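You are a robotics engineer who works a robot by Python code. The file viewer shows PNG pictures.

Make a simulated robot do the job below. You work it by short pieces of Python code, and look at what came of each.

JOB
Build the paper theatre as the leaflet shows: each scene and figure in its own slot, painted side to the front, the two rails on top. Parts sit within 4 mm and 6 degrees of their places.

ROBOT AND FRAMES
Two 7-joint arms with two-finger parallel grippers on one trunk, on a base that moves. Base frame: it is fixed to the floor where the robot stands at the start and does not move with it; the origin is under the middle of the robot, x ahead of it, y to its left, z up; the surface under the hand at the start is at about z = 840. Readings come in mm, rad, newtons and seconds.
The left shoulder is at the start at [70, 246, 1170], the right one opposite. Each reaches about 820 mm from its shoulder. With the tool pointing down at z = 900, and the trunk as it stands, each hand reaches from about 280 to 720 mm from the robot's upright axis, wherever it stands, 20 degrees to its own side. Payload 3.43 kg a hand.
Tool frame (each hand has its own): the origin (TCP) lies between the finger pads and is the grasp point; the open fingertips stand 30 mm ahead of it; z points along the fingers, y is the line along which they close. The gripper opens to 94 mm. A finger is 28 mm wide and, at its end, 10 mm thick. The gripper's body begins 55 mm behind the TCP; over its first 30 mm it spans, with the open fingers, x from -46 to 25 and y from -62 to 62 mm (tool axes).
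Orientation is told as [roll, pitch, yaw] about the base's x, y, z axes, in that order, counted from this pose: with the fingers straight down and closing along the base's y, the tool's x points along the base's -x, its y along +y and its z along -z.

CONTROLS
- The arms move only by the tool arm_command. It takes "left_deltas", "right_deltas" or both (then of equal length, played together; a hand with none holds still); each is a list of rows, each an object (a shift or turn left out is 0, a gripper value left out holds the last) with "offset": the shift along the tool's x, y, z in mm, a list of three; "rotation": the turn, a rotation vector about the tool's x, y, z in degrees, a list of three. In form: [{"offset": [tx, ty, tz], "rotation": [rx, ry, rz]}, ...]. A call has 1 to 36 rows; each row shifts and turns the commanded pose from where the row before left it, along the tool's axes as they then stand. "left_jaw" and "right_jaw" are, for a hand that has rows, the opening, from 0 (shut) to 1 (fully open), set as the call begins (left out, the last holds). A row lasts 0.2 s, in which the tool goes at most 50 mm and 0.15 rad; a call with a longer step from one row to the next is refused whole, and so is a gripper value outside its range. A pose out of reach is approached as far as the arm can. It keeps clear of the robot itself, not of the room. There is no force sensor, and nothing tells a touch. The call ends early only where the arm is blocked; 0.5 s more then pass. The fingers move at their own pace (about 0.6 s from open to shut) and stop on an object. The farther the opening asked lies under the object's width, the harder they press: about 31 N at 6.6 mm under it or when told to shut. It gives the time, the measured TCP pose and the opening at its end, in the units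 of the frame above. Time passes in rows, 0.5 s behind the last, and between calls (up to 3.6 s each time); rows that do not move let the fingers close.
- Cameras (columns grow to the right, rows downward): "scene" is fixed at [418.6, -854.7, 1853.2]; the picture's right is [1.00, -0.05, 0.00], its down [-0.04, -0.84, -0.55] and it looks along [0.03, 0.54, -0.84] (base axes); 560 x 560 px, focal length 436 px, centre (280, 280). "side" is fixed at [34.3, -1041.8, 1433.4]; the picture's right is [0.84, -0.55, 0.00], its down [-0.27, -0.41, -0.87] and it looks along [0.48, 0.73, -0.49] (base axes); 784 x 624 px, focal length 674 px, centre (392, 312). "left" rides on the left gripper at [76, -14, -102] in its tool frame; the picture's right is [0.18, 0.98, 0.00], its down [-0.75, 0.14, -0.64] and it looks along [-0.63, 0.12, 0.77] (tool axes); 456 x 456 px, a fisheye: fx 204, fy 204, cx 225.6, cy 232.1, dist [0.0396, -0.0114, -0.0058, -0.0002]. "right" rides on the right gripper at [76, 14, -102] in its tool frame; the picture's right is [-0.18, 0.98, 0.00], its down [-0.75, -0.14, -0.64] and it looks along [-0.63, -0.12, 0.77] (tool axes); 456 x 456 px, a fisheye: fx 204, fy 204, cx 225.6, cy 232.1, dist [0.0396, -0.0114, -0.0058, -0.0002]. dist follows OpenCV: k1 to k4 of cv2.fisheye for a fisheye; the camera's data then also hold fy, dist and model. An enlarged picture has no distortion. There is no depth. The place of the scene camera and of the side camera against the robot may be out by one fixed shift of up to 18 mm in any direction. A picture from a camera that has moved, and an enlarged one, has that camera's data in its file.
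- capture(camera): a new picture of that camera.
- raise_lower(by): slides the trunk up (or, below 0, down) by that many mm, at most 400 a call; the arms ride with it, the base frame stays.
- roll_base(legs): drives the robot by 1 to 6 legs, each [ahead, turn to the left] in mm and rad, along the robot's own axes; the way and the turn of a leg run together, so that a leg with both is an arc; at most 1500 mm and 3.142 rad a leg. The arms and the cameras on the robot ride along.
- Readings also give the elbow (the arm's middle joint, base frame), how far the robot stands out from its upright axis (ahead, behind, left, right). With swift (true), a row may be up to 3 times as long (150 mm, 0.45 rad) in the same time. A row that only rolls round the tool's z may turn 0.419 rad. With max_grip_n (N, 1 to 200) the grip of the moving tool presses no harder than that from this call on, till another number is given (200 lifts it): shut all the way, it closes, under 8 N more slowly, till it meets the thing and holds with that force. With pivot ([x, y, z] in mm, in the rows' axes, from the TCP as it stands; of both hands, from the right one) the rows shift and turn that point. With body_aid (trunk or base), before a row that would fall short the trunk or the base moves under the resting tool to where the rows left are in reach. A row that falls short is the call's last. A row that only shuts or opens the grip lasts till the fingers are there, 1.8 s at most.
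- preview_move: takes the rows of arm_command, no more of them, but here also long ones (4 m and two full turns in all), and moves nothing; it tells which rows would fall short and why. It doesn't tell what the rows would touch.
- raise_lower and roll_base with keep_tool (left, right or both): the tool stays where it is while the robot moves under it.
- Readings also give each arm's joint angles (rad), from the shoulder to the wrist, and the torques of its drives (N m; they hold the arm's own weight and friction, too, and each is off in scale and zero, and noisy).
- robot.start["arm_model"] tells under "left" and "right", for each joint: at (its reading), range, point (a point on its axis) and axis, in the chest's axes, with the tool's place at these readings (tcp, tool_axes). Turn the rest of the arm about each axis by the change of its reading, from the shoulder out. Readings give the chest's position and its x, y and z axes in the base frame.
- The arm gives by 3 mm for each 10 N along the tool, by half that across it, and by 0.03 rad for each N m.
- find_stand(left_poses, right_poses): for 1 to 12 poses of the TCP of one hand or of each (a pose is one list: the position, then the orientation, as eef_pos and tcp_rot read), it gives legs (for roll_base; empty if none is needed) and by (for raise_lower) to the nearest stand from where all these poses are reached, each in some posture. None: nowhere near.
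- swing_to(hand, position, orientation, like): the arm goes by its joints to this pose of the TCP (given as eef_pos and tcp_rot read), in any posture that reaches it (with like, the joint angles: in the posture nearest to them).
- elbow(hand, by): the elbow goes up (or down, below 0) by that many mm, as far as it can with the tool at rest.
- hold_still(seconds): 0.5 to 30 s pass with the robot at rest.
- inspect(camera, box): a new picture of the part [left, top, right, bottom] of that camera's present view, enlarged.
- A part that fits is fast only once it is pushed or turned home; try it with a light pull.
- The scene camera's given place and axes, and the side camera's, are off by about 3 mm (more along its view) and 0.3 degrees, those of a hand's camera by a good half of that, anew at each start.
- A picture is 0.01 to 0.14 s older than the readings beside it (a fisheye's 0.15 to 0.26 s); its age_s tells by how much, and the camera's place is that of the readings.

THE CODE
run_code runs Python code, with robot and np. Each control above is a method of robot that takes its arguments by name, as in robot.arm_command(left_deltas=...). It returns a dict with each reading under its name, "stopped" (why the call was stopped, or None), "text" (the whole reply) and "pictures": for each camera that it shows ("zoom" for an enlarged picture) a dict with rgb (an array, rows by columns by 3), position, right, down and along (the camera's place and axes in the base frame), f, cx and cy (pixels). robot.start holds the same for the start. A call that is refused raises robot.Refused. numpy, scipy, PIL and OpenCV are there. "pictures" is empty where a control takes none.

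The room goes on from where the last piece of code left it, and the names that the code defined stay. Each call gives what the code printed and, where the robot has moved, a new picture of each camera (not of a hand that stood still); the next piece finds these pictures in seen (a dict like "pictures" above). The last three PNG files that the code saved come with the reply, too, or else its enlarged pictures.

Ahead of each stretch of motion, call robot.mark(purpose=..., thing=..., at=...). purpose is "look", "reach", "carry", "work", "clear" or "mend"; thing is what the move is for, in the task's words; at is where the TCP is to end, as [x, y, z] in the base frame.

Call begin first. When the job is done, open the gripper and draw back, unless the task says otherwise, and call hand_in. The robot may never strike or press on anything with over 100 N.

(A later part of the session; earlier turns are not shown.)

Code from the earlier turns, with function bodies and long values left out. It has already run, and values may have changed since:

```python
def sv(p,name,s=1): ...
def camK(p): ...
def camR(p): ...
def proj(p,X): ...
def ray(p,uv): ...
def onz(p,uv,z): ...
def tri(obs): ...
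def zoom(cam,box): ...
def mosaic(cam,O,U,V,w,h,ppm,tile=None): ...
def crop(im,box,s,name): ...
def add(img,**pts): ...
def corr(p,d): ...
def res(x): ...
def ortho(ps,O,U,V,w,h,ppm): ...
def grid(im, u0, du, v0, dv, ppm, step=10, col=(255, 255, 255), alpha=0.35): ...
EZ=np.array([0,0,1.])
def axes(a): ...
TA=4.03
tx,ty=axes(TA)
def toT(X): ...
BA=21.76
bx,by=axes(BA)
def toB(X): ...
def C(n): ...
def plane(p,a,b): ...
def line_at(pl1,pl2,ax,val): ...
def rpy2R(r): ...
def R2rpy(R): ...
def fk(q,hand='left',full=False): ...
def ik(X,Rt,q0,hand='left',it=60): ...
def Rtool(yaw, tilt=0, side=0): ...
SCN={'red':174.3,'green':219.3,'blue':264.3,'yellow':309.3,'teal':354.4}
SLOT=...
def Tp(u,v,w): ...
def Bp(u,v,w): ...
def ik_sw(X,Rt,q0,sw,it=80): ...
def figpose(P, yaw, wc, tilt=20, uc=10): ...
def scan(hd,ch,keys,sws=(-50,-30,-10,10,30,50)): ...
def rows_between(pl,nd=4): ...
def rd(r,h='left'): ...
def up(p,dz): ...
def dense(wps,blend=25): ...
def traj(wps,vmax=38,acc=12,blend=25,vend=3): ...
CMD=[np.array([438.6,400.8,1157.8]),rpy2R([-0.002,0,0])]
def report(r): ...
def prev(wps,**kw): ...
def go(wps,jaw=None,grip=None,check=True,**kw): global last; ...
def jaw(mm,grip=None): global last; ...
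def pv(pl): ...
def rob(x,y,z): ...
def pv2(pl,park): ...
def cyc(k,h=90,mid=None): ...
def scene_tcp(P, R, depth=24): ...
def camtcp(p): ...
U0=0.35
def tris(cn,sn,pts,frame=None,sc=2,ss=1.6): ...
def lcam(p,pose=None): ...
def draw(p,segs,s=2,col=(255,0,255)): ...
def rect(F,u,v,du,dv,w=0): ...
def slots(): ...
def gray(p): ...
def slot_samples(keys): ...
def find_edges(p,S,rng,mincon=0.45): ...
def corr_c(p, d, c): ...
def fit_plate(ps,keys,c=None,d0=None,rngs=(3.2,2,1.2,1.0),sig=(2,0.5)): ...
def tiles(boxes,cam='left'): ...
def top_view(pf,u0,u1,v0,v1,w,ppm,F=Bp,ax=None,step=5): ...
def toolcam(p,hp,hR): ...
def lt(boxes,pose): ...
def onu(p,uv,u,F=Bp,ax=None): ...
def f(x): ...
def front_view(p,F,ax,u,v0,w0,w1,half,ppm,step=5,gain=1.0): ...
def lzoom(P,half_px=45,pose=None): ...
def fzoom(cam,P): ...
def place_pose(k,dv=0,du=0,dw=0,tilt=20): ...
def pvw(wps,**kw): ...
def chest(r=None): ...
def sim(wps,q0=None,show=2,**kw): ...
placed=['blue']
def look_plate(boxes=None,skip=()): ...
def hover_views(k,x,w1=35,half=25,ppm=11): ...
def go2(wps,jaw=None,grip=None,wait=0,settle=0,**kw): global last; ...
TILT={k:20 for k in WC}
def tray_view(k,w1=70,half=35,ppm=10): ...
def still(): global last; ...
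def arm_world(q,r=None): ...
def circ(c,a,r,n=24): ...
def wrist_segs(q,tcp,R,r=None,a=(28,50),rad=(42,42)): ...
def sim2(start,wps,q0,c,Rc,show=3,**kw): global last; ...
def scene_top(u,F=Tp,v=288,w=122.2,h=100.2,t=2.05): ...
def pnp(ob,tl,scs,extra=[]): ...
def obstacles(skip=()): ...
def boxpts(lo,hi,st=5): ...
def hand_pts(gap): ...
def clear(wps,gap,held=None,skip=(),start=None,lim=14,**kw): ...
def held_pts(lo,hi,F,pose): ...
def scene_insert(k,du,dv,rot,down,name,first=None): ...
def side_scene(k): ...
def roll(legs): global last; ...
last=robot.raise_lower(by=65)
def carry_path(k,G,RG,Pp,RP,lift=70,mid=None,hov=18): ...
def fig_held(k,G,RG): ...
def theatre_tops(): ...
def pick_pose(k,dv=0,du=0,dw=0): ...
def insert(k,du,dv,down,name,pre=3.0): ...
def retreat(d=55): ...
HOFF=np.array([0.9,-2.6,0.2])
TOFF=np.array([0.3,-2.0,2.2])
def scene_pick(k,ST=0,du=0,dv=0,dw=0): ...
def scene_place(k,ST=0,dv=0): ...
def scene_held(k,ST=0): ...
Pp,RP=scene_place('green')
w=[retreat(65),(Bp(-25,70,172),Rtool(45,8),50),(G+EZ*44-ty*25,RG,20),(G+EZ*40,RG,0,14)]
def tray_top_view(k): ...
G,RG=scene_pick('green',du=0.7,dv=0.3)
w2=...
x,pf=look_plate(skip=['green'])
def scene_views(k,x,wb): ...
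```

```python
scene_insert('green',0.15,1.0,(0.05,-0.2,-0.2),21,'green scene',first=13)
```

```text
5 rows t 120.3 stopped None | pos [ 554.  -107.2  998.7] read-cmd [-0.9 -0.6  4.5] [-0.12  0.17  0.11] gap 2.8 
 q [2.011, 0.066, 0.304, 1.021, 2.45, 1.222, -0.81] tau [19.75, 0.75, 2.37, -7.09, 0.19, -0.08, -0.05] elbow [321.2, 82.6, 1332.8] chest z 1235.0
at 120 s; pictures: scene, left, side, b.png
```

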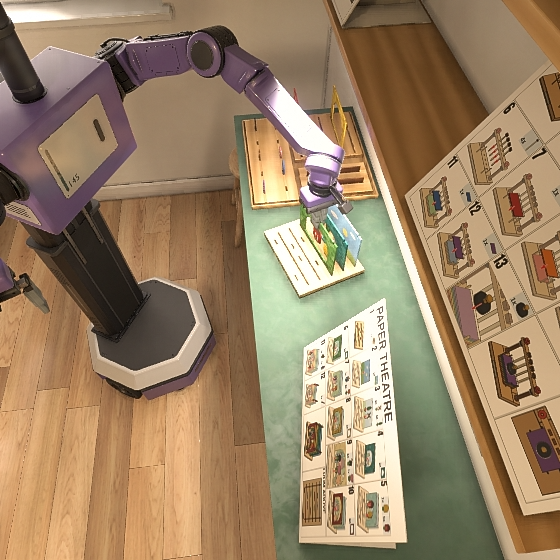

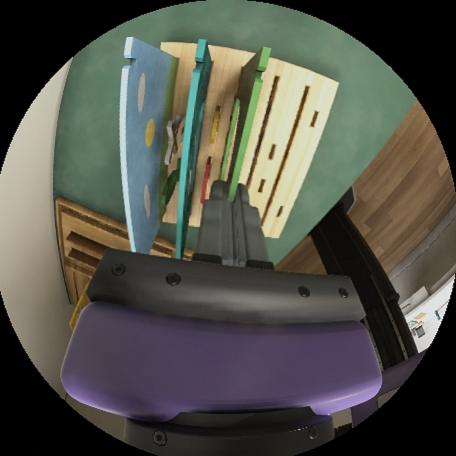

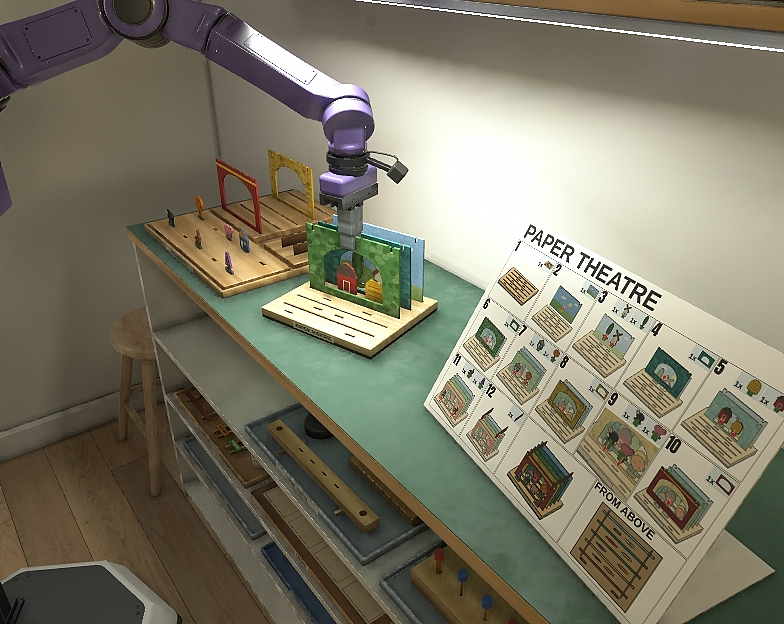

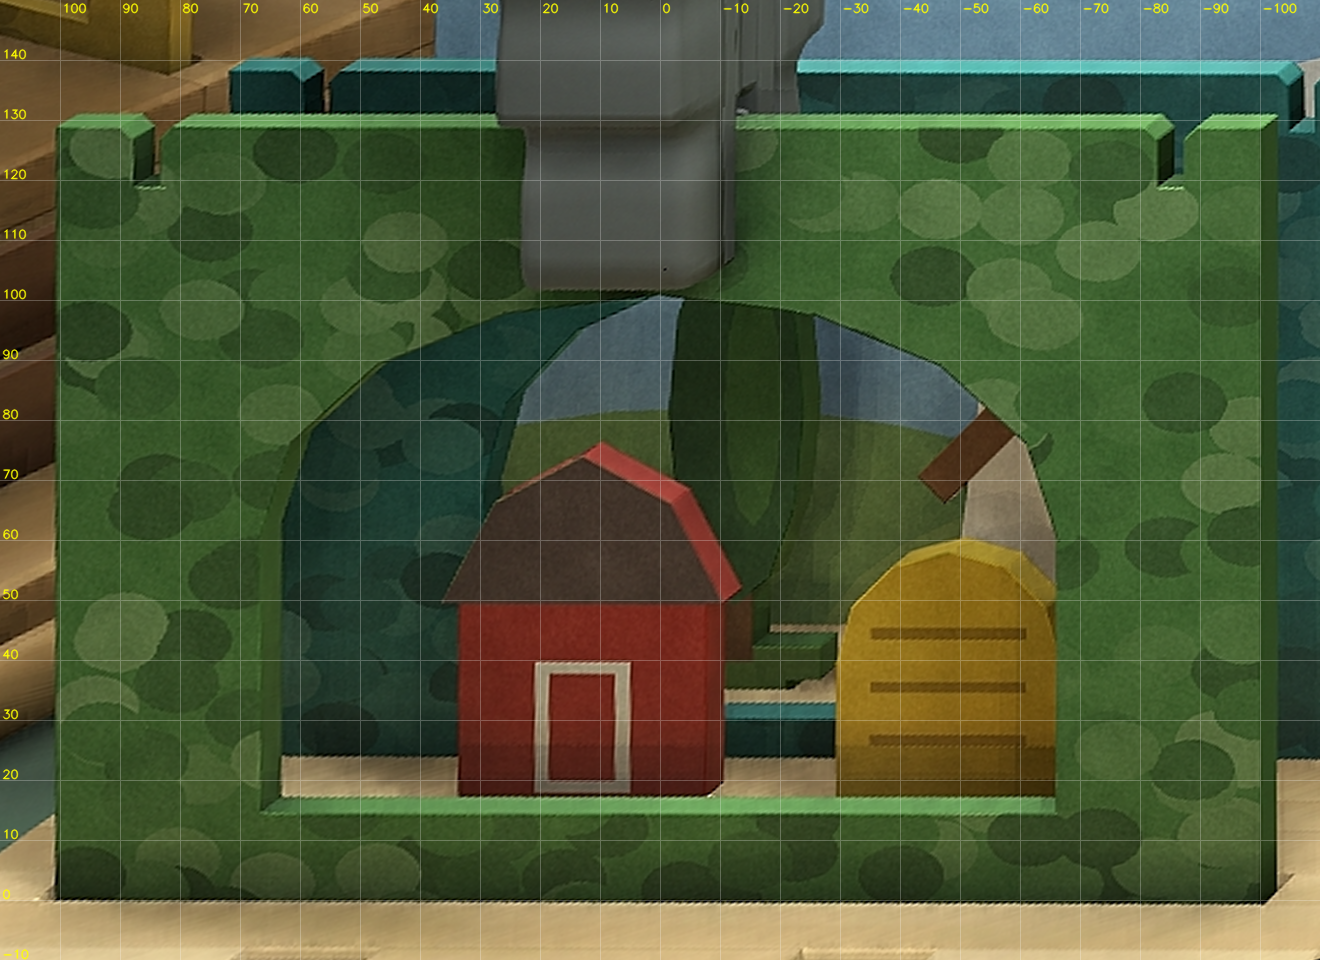

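```python
robot.mark(purpose='carry',thing='green scene',at=list(CMD[0]-EZ*8.5))
go2([(CMD[0]-EZ*8.5,CMD[1],0,4)])
side_scene('green')
robot.mark(purpose='clear',thing='green scene',at=list(CMD[0]+EZ*45))
jaw(9); still()
placed.append('green')
x,pf=look_plate()
def tops_view(x,v0=-110,v1=-30,ks=None,ppm=9):
    ks=ks or [k for k in SLOT if k in SCN and k in placed]; us=[SLOT[k][0] for k in ks]
    hi=[corr_c(lzoom(Bp(u,v,121),40),x,CMD[0]) for u in us for v in (v0+20,v1-15)]
    return top_view(hi,min(us)-12,max(us)+12,v0,v1,121.3,ppm)
sv(tops_view(x),'a.png')
```

```text
3 rows t 121.3 stopped None | pos [ 554.8 -109.3  989.7] read-cmd [-0.1 -2.7  4. ] [-0.12  0.17  0.11] gap 2.8 
 q [1.991, 0.065, 0.305, 1.011, 2.449, 1.215, -0.805] tau [18.51, 0.65, 2.29, -7.78, 0.03, 0.11, -0.12] elbow [320.7, 80.8, 1332.2] chest z 1235.0
t 122.0 stopped None | pos [ 554.5 -109.6  989.5] read-cmd [-0.4 -3.   3.8] [0.06 0.18 0.11] gap 9.7 
 q [1.991, 0.065, 0.305, 1.011, 2.449, 1.215, -0.805] tau [18.68, 1.39, 2.67, -7.22, 0.17, -0.07, -0.04] elbow [320.7, 80.8, 1332.2] chest z 1235.0
edges [89, 129, 129, 123] median mm 0.026 | hand off CMD in plate axes [ 1.26 -2.45  0.84] deg [0.26 0.28 0.29] bias [-0.06 -0.64]
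at 123 s; pictures: scene, left, side, b.png, a.png
```

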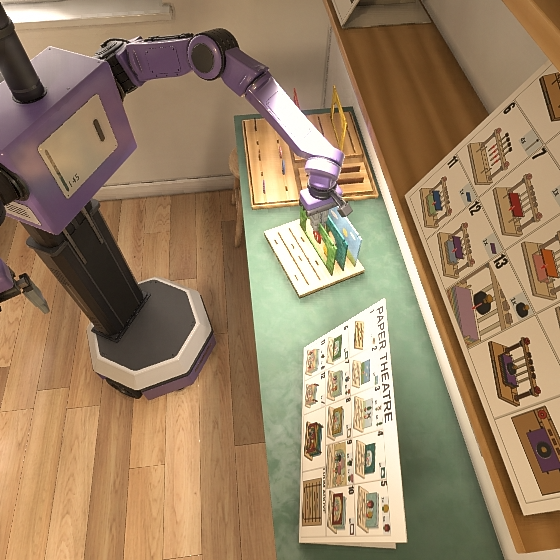

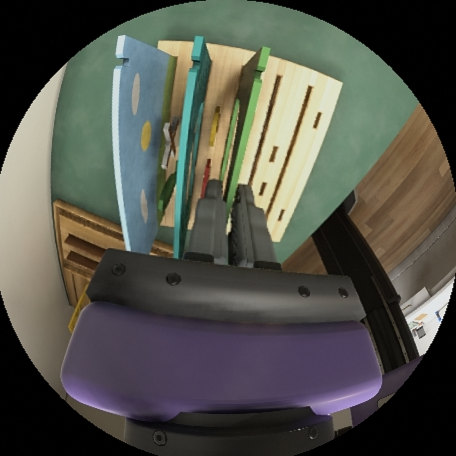

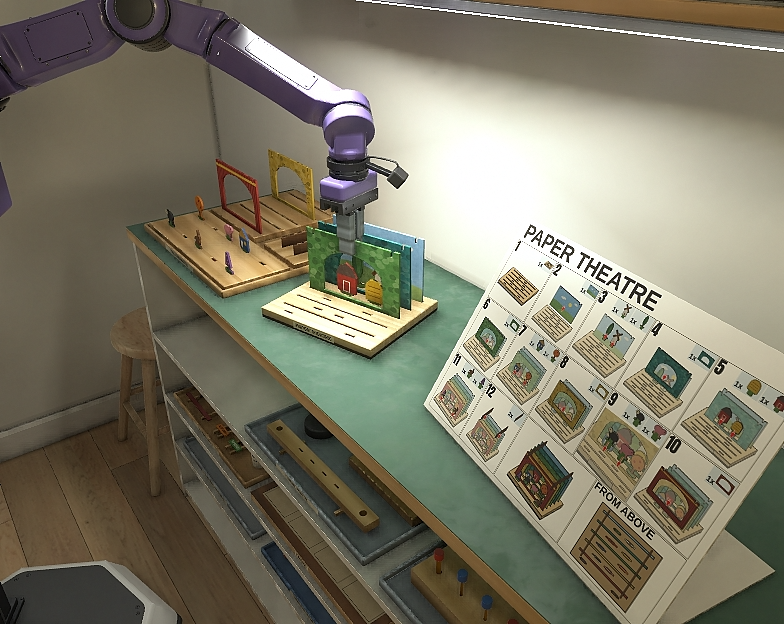

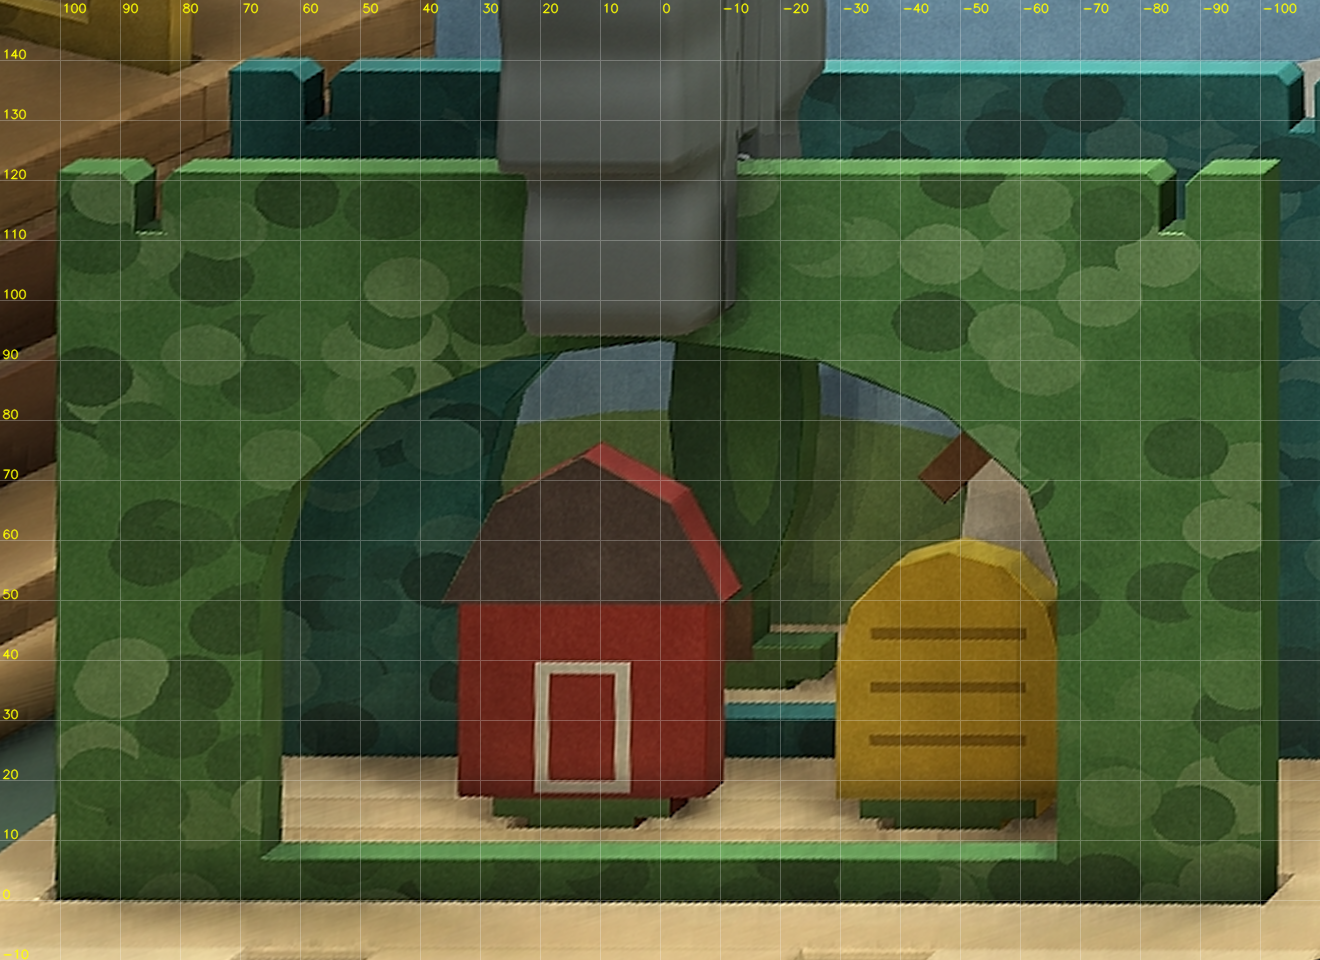

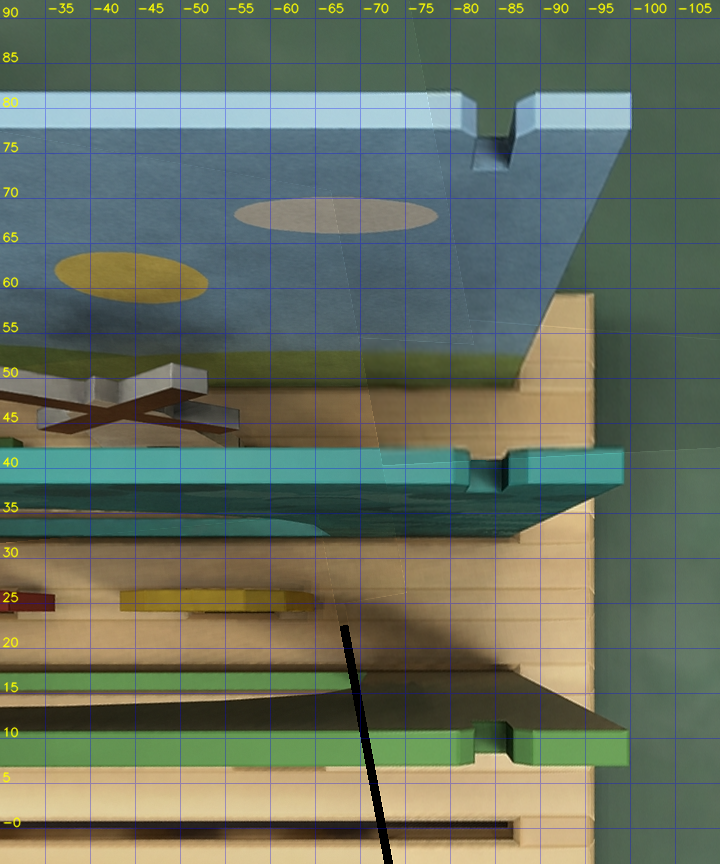

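```python
HOFF=np.array([1.1,-2.5,0.4])
G,RG=pick_pose('house'); Pp,RP=place_pose('house',tilt=TILT['house'])
w=[(CMD[0]+EZ*46,CMD[1].copy(),12,20),(Tp(95,10,165),Rtool(45,12),50),(G-RG[:,2]*85-ty*4,RG,30),(G-RG[:,2]*45,RG,0,18)]
clear(w,26); print(pvw(w)); sim(w,show=5)
w2=carry_path('house',G,RG,Pp,RP,lift=45,mid=[(Tp(85,10,100),Rtool(14,23),50)])
clear(w2,41,fig_held('house',G,RG),skip=['house'],start=(G,RG)); print(pv([t[:2] for t in w]+[(G,RG)]+[t[:2] for t in w2]))
go2(w,jaw=26,wait=1); still()
sv(tray_view('house',55),'a.png')
```

```text
rows 22
   ('finger', 'green') 1:10 2:10 3:12
   ('finger', 'teal') 1:9 2:12 3:14
   ('finger', 'house') 22:11
(22, 'every row is in reach')
1 [ 2.01  0.07  0.3   1.02  2.45  1.22 -0.81] elbow(chest) [344. 257.  97.]
6 [ 2.19  0.15  0.29  1.26  2.38  1.19 -0.99] elbow(chest) [321. 280. 143.]
11 [ 2.46  0.34  0.17  1.76  2.13  0.96 -1.4 ] elbow(chest) [266. 337. 195.]
16 [ 2.69  0.39 -0.15  2.18  1.73  0.5  -1.56] elbow(chest) [213. 361. 226.]
21 [ 2.66  0.6  -0.34  2.26  0.8   0.4  -1.17] elbow(chest) [202. 418. 195.]
22 [ 2.63  0.63 -0.33  2.24  0.77  0.41 -1.17] elbow(chest) [206. 424. 187.]
rows 16
   ('finger', 'tray') 1:11
   ('held', 'tray') 1:0 2:0 3:8
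   ('finger', 'green') 10:10 11:13 14:13 15:8 16:7
   ('held', 'plate') 16:6
every row is in reach
23 rows t 127.9 stopped None | pos [447.9 208.2 946. ] read-cmd [-1.9 -0.8  4.6] [0.04 0.14 0.06] gap 25.7 
 q [2.646, 0.611, -0.33, 2.248, 0.792, 0.408, -1.171] tau [9.75, -5.95, 2.6, -2.99, -0.03, 0.19, -0.05] elbow [269.3, 292.4, 1424.6] chest z 1234.7
at 128 s; pictures: scene, left, side, a.png
```

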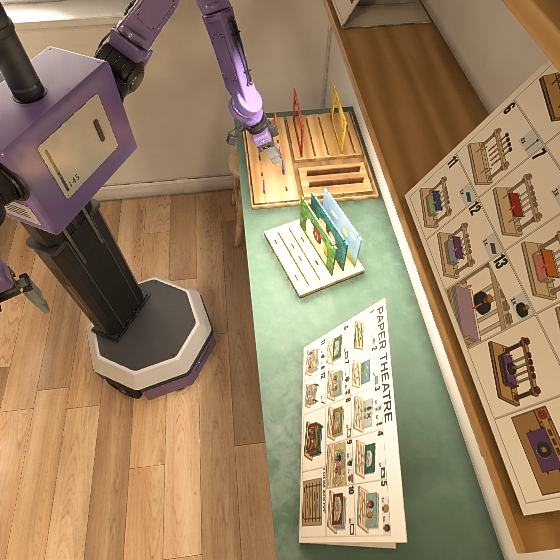

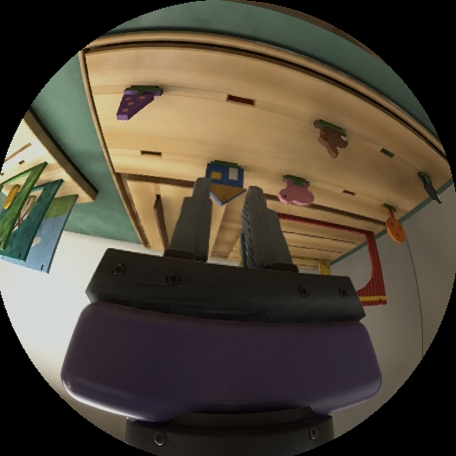

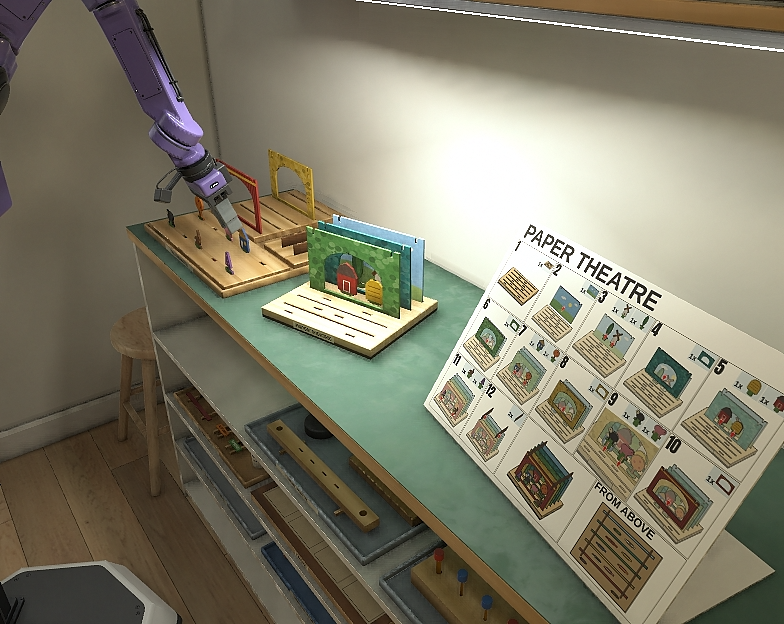

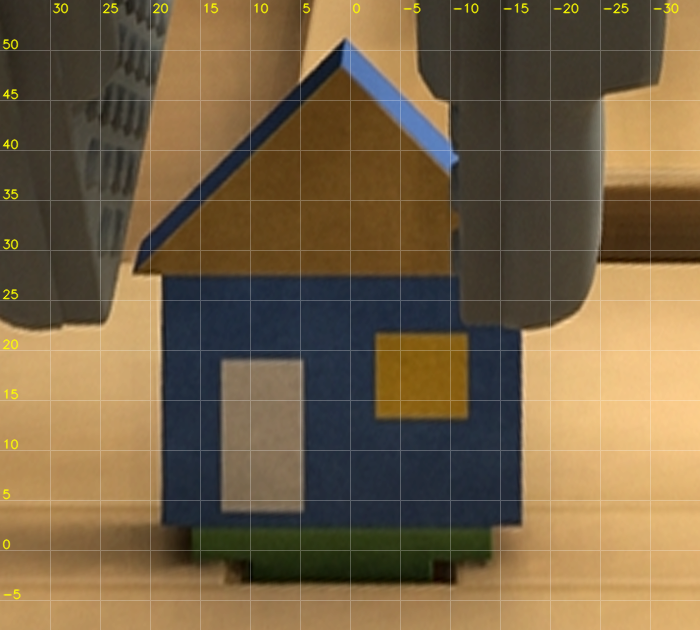

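```python
G,RG=pick_pose('house',dv=-0.9)
robot.mark(purpose='reach',thing='house figure',at=list(G))
go2([(G,RG,0,12)],jaw=56,wait=1)
jaw(0,grip=14)
sv(tray_view('house',55),'b.png')
assert 39<last['left_finger_gap']<44
w2=carry_path('house',G,RG,Pp,RP,lift=60,mid=[(Tp(66,-5,112),Rtool(14,23),50)],hov=17.5); w2[3]=(Pp+EZ*60-bx*30+by*8,RP,35)
clear(w2,41,fig_held('house',G,RG),skip=['house'])
robot.mark(purpose='carry',thing='house figure',at=list(Pp))
go2(w2); still()
x,pf=look_plate(skip=['house'])
pv_=hover_views('house',x)
```

```text
6 rows t 130.5 stopped None | pos [465.2 206.4 903.4] read-cmd [-2.2 -2.9  3.5] [ 0.05 -0.03  0.23] gap 55.7 
 q [2.47, 0.709, -0.234, 2.124, 0.693, 0.456, -1.143] tau [10.25, -5.48, 3.32, -3.16, -0.04, 0.15, -0.09] elbow [295.7, 299.7, 1385.9] chest z 1234.7
t 131.7 stopped None | pos [465.7 206.4 903. ] read-cmd [-1.7 -2.9  3.1] [-0.05 -0.04  0.19] gap 41.0 
 q [2.468, 0.709, -0.234, 2.122, 0.693, 0.456, -1.143] tau [9.81, -6.25, 3.28, -3.04, 0.04, 0.1, -0.04] elbow [296.9, 298.4, 1383.5] chest z 1234.7
rows 17
   ('finger', 'tray') 1:11
   ('held', 'tray') 1:0 2:0 3:8
   ('finger', 'green') 15:14 16:8 17:7
   ('held', 'plate') 16:14 17:5
17 rows t 135.5 stopped None | pos [507.4 -79.1 925. ] read-cmd [-1.1 -2.4  4.5] [ 0.09  0.06 -0.29] gap 41.0 
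 q [2.061, 0.054, 0.354, 1.51, 1.724, 0.827, -1.431] tau [16.81, 1.05, 2.81, -5.16, -0.13, 0.0, -0.06] elbow [311.7, 82.1, 1346.7] chest z 1235.2
edges [116, 102, 83] median mm 0.019 | hand off CMD in plate axes [ 1.05 -3.02  1.13] deg [ 0.24 -0.17 -0.01] bias [-0.12 -0.69]
at 136 s; pictures: scene, left, side, b.png, a.png
```

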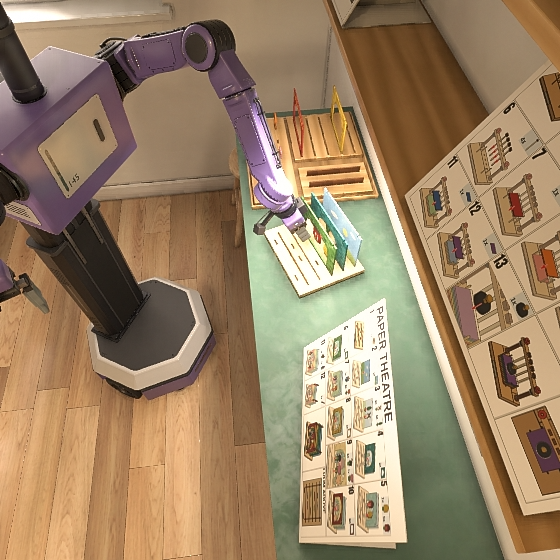

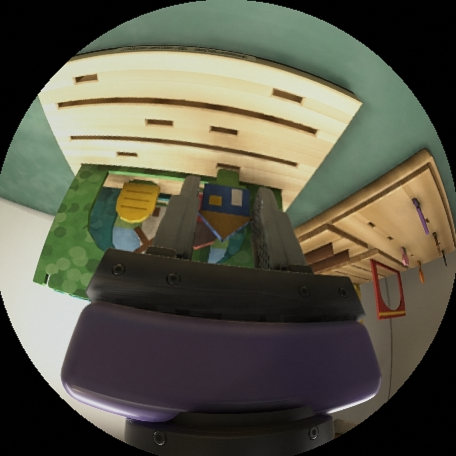

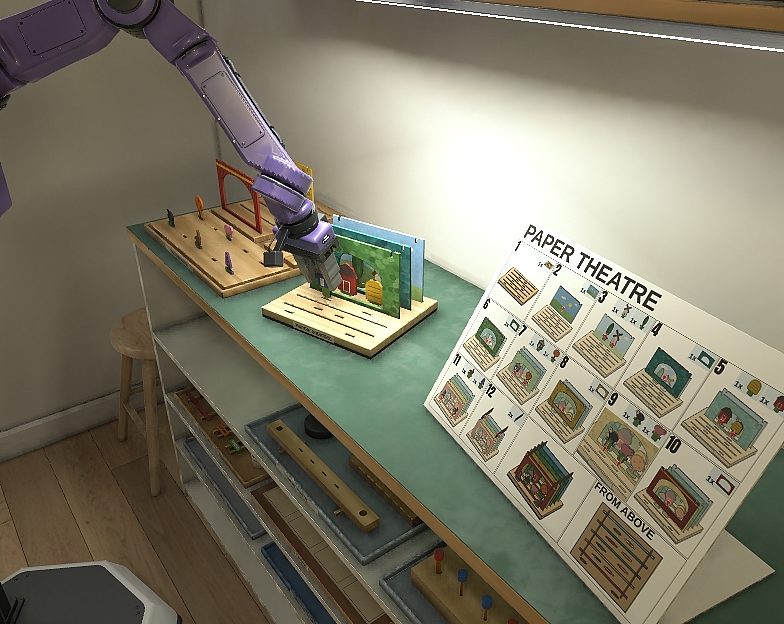

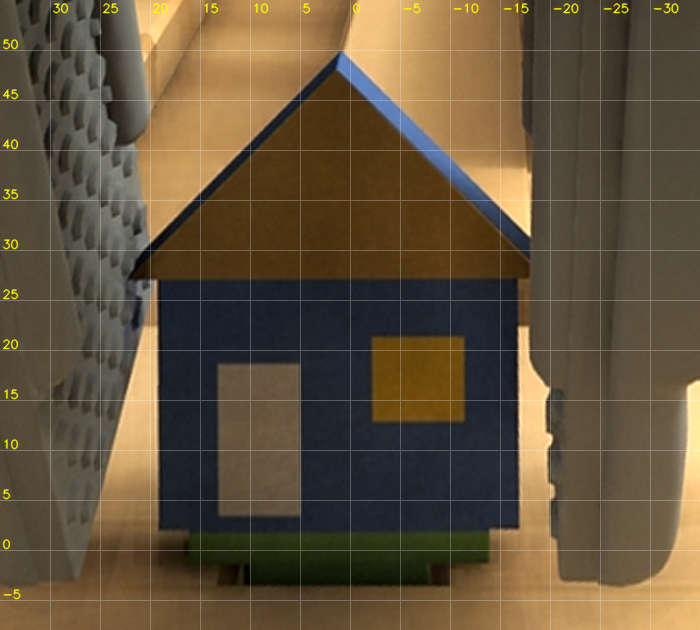

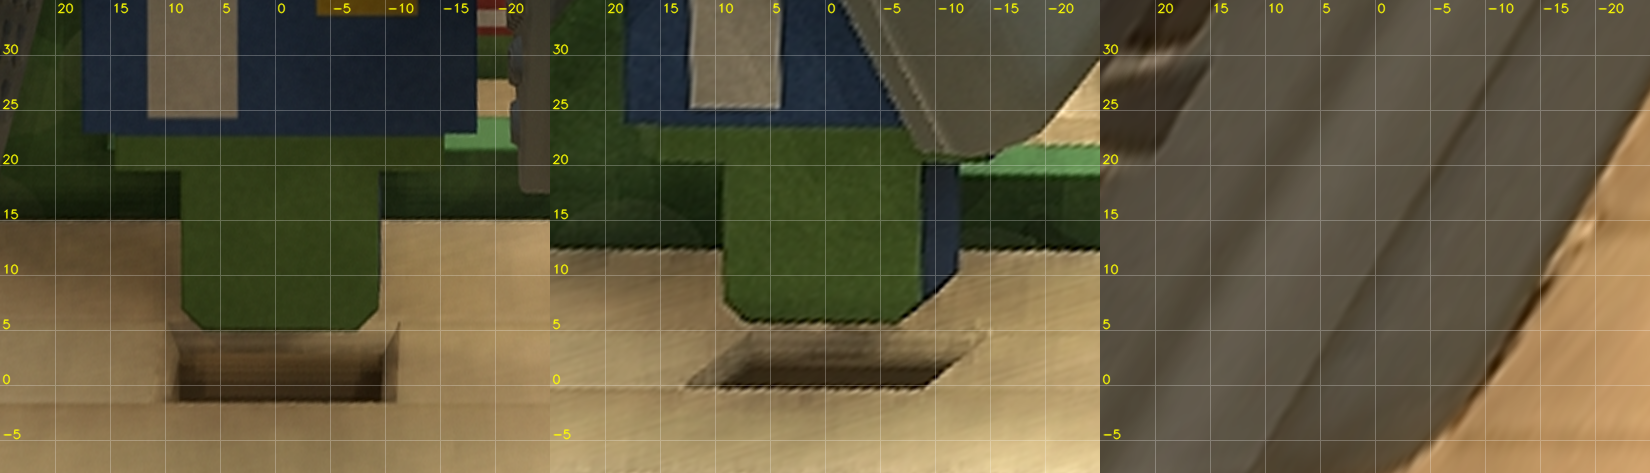

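```python
insert('house',0.0,0.15,18.8,'house figure')
placed.append('house'); HOFF=np.array([1.1,-2.7,0.8]); TOFF=np.array([0.3,-1.7,2.2])
G,RG=pick_pose('orange'); Pp,RP=place_pose('orange',tilt=TILT['orange'])
w=[retreat(50),(Tp(80,60,125),Rtool(10,24),50),(G-RG[:,2]*72-ty*6,RG,30),(G-RG[:,2]*18,RG,0,16)]
clear(w,55); print(pvw(w)); sim(w,show=3)
w2=carry_path('orange',G,RG,Pp,RP,lift=66,mid=[(Tp(85,120,122),Rtool(8,27),60),(Bp(-65,90,125),Rtool(18,24),50)])
clear(w2,39,fig_held('orange',G,RG),skip=['orange'],start=(G,RG)); print(pv([t[:2] for t in w]+[(G,RG)]+[t[:2] for t in w2]))
```

```text
5 rows t 137.4 stopped None | pos [506.4 -79.5 905.2] read-cmd [-2.  -2.9  3.5] [ 0.09  0.06 -0.29] gap 41.0 
 q [2.012, 0.044, 0.346, 1.482, 1.703, 0.806, -1.4] tau [17.33, 1.23, 2.78, -5.2, -0.09, 0.08, -0.04] elbow [313.2, 76.6, 1333.0] chest z 1235.2
rows 22
   ('finger', 'green') 1:7 2:12 6:9 7:6
   ('finger', 'house') 1:4 2:4 3:3
   ('finger', 'plate') 1:12
   ('finger', 'orange') 20:13 21:7 22:6
(22, 'every row is in reach')
1 [ 2.03  0.05  0.35  1.5   1.7   0.81 -1.39] elbow(chest) [342. 250. 104.]
4 [ 2.18  0.08  0.36  1.66  1.71  0.83 -1.4 ] elbow(chest) [323. 259. 144.]
7 [ 2.38  0.22  0.18  1.98  1.53  0.63 -1.29] elbow(chest) [286. 304. 186.]
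10 [ 2.61  0.36 -0.13  2.22  1.23  0.42 -1.21] elbow(chest) [233. 351. 217.]
13 [ 2.8   0.51 -0.51  2.28  0.97  0.26 -1.25] elbow(chest) [177. 401. 222.]
16 [ 2.92  0.6  -0.88  2.18  0.85  0.   -1.34] elbow(chest) [138. 428. 217.]
19 [ 2.93  0.7  -1.03  2.04  0.82 -0.14 -1.38] elbow(chest) [128. 451. 198.]
22 [ 2.88  0.84 -0.98  1.93  0.79 -0.08 -1.42] elbow(chest) [132. 478. 165.]
rows 25
   ('held', 'tray') 1:0 2:0 3:9
   ('finger', 'green') 23:13 24:8 25:7
   ('held', 'plate') 25:5
every row is in reach
at 137 s; pictures: scene, left, side, a.png
```

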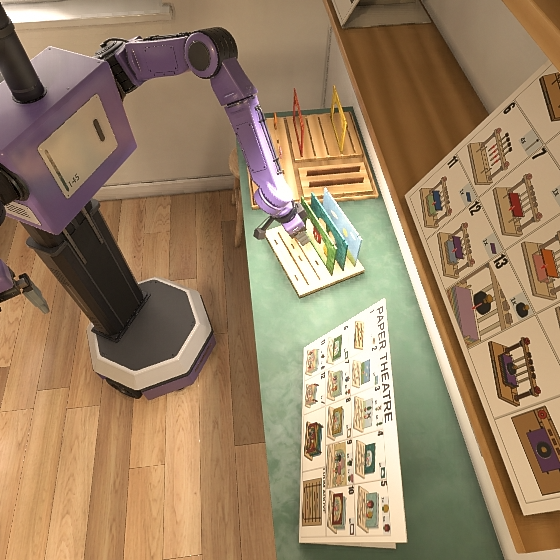

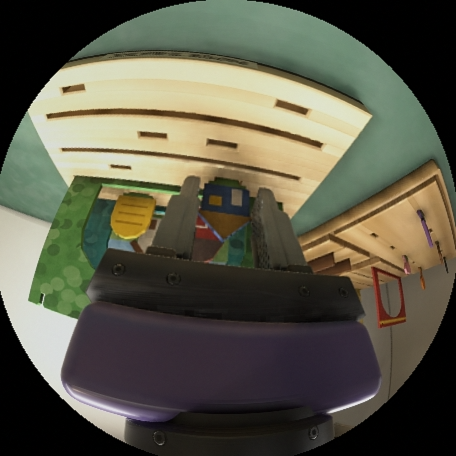

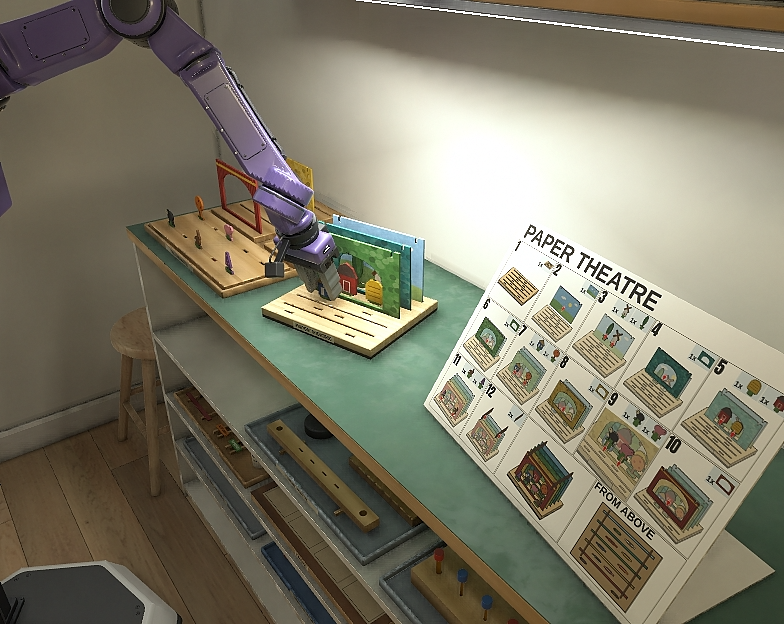

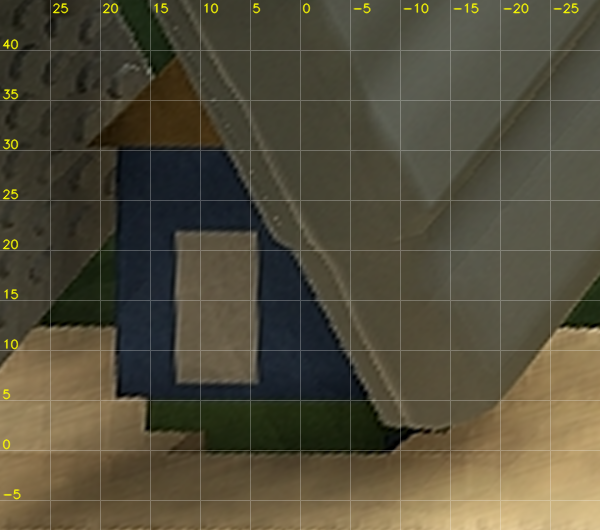

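```python
G,RG=pick_pose('orange'); Pp,RP=place_pose('orange',tilt=22)
print(toB(CMD[0]),toT(G),toB(G))
w=[retreat(50),(Bp(-68,75,100),Rtool(19,24),35),(Tp(70,170,130),Rtool(8,23),50),(G-RG[:,2]*72-ty*6,RG,30),(G-RG[:,2]*18,RG,0,16)]
pvw(w); clear(w,55,skip=('house','orange'))
print(toT(Bp(-68,75,100)))
```

```text
[-24.8590018  48.65       42.4449098] [ 90.98122823 351.7         51.37102333] [112.10719102 544.11229079  50.14081281]
rows 23
   ('finger', 'green') 1:7 2:12
   ('finger', 'plate') 1:12
[  62.28836502 -149.97884271  101.23021052]
at 137 s; pictures: scene, side
```

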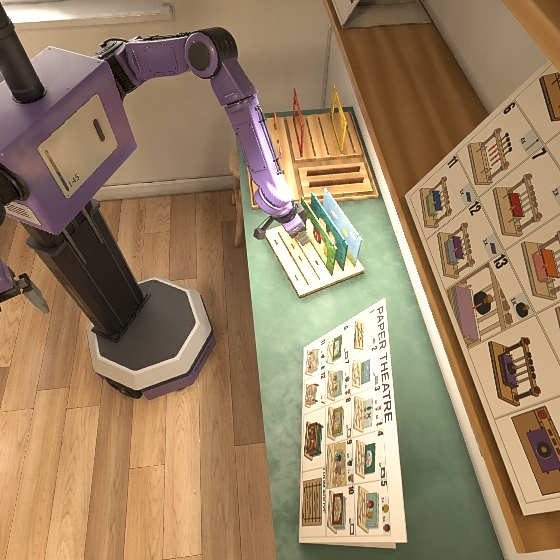

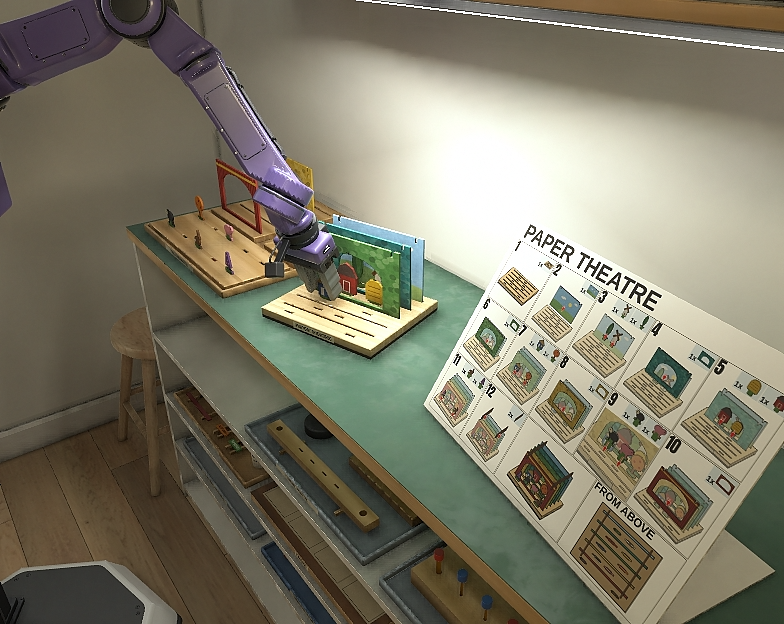

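```python
print(pvw(w))
robot.mark(purpose='reach',thing='orange tree',at=list(G-RG[:,2]*18))
go2(w,jaw=55,wait=2); still()
sv(tray_view('orange'),'a.png')
u,v=SLOT['house']; u+=U0
sv(front_view(fzoom('side',Bp(u-2,v,25)),Bp,(bx,by),u-2,v,-8,60,35,9),'b.png')
```

```text
(23, 'every row is in reach')
25 rows t 143.1 stopped None | pos [443.4 431.5 930.7] read-cmd [-1.8 -2.4  4.6] [-0.06  0.11  0.02] gap 55.1 
 q [2.887, 0.822, -0.983, 1.944, 0.749, -0.087, -1.368] tau [5.52, -12.42, 2.6, -4.66, 0.07, 0.15, -0.11] elbow [223.9, 374.0, 1405.8] chest z 1234.7
at 144 s; pictures: scene, left, side, a.png, b.png
```

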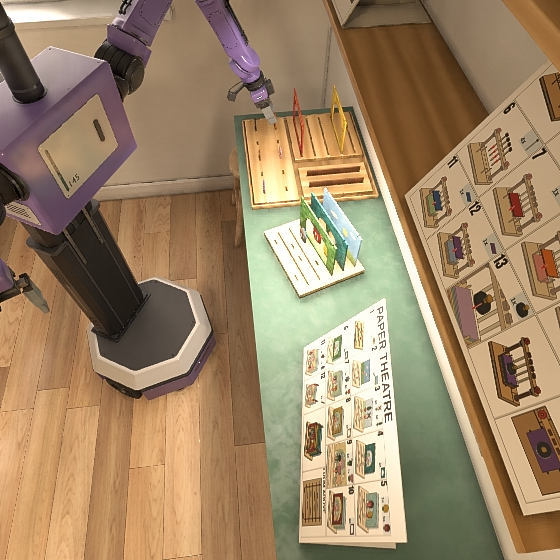

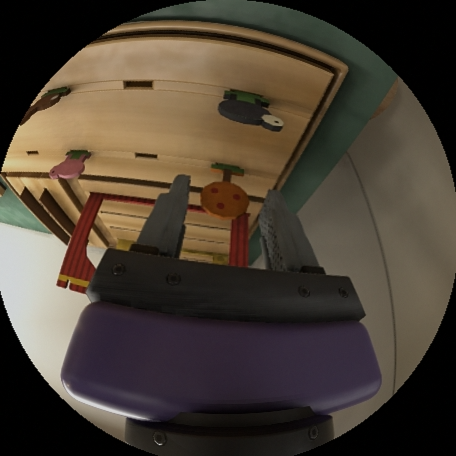

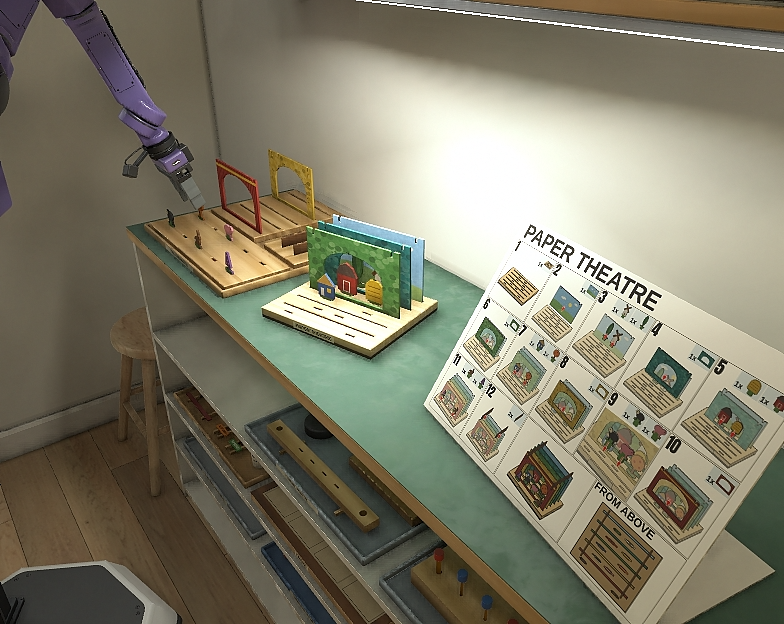

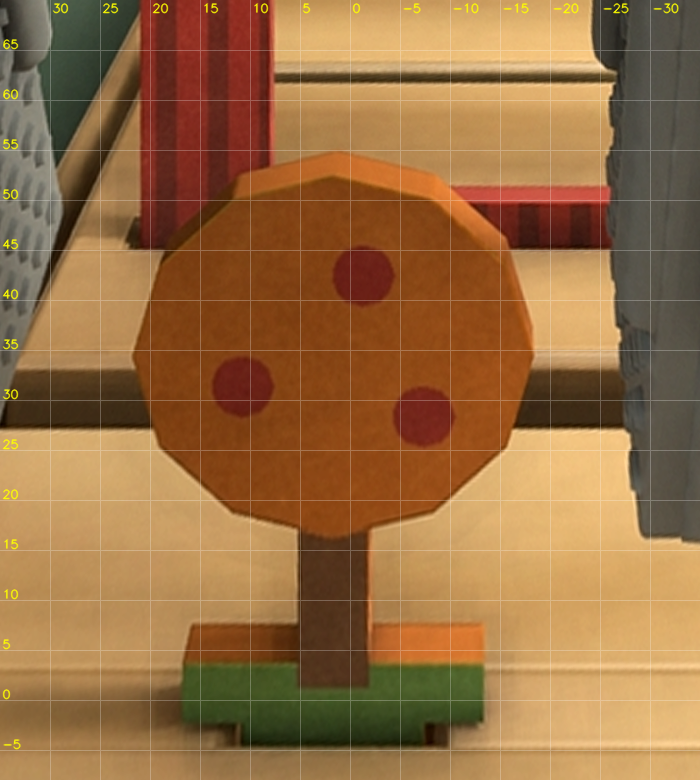

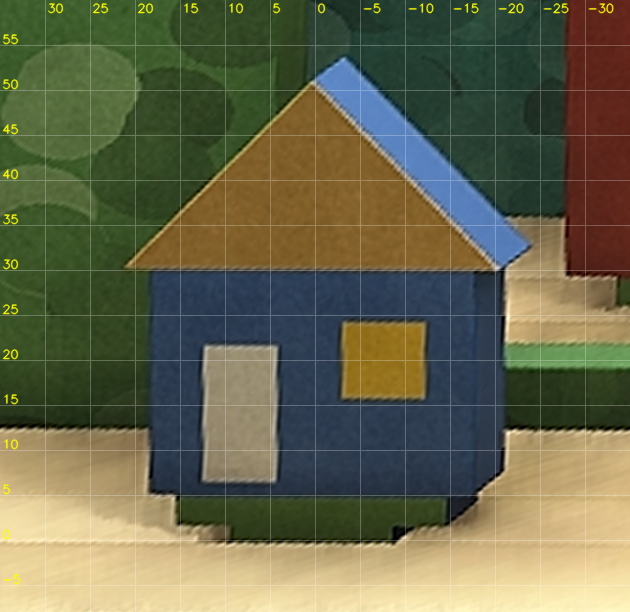

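```python
robot.mark(purpose='reach',thing='orange tree',at=list(G))
go2([(G,RG,0,12)]); jaw(0,grip=14)
w2=carry_path('orange',G,RG,Pp,RP,lift=66,mid=[(Tp(85,120,122),Rtool(8,27),60),(Bp(-65,90,125),Rtool(18,24),50)],hov=17.5)
print(pvw(w2))
```

```text
3 rows t 144.6 stopped None | pos [450.7 433.2 912.5] read-cmd [-1.2 -1.2  3.1] [-0.    0.06 -0.02] gap 55.1 
 q [2.85, 0.883, -0.944, 1.899, 0.731, -0.063, -1.375] tau [5.35, -12.69, 2.34, -4.6, 0.09, 0.16, -0.07] elbow [233.9, 383.0, 1386.7] chest z 1234.7
t 145.8 stopped None | pos [450.9 433.2 912.4] read-cmd [-1.  -1.2  3. ] [ 0.01 -0.12 -0.08] gap 38.9 
 q [2.85, 0.883, -0.942, 1.897, 0.731, -0.063, -1.375] tau [5.33, -12.9, 2.52, -4.14, 0.18, 0.02, -0.04] elbow [233.9, 383.0, 1386.7] chest z 1234.7
(25, 'every row is in reach')
at 146 s; pictures: scene, left, side
```

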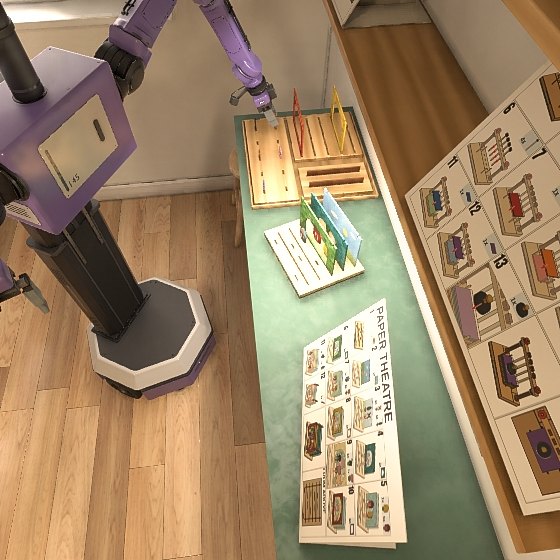

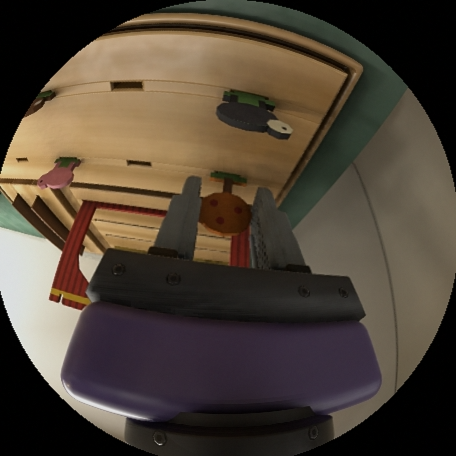

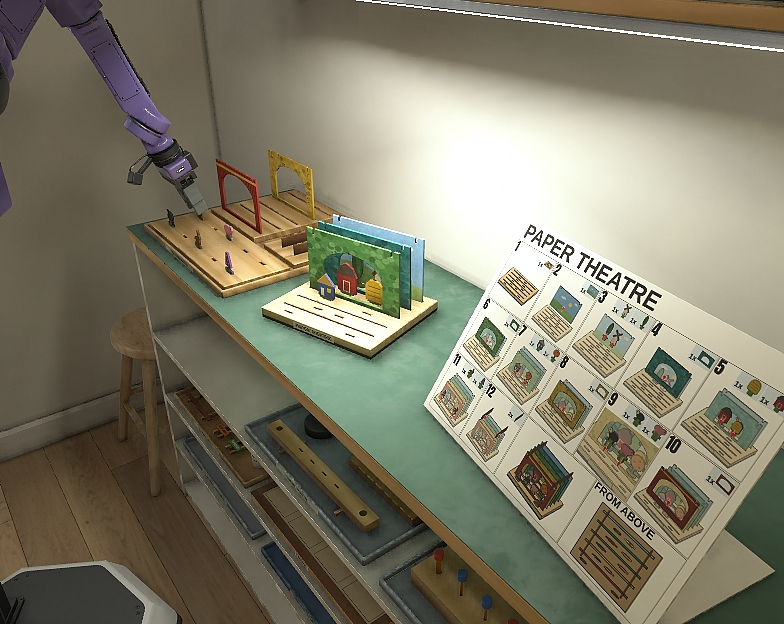

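```python
clear(w2,39,held=fig_held('orange',G,RG),skip=('orange',))
```

```text
rows 25
   ('held', 'tray') 1:0 2:0 3:9
   ('finger', 'green') 23:13 24:8 25:7
   ('held', 'plate') 24:14 25:5
at 146 s; pictures: none, as the robot has not moved
```

```python
robot.mark(purpose='carry',thing='orange tree',at=list(Pp+EZ*17.5))
go2(w2); still()
x,pf=look_plate(skip=['orange']); print(x)
hv=hover_views('orange',x)
```

```text
25 rows t 151.4 stopped None | pos [ 541.9 -163.   932.3] read-cmd [-0.6 -2.1  2.8] [-0.09  0.09 -0.12] gap 38.9 
 q [1.824, -0.012, 0.552, 1.026, 1.7, 1.119, -1.738] tau [18.7, 2.21, 3.61, -6.2, -0.21, -0.12, -0.03] elbow [315.9, 53.4, 1283.4] chest z 1234.8
edges [34, 21, 33, 49, 50, 119] median mm 0.025 | hand off CMD in plate axes [ 1.75 -2.43  0.45] deg [ 0.05 -0.02  0.08] bias [-0.09 -0.65]
[ 2.52777148e+00 -1.60786946e+00  4.51315281e-01  9.24880317e-04
 -9.00526698e-05  1.32762339e-03 -8.76145655e-02 -6.52274129e-01]
at 152 s; pictures: scene, left, side, a.png
```

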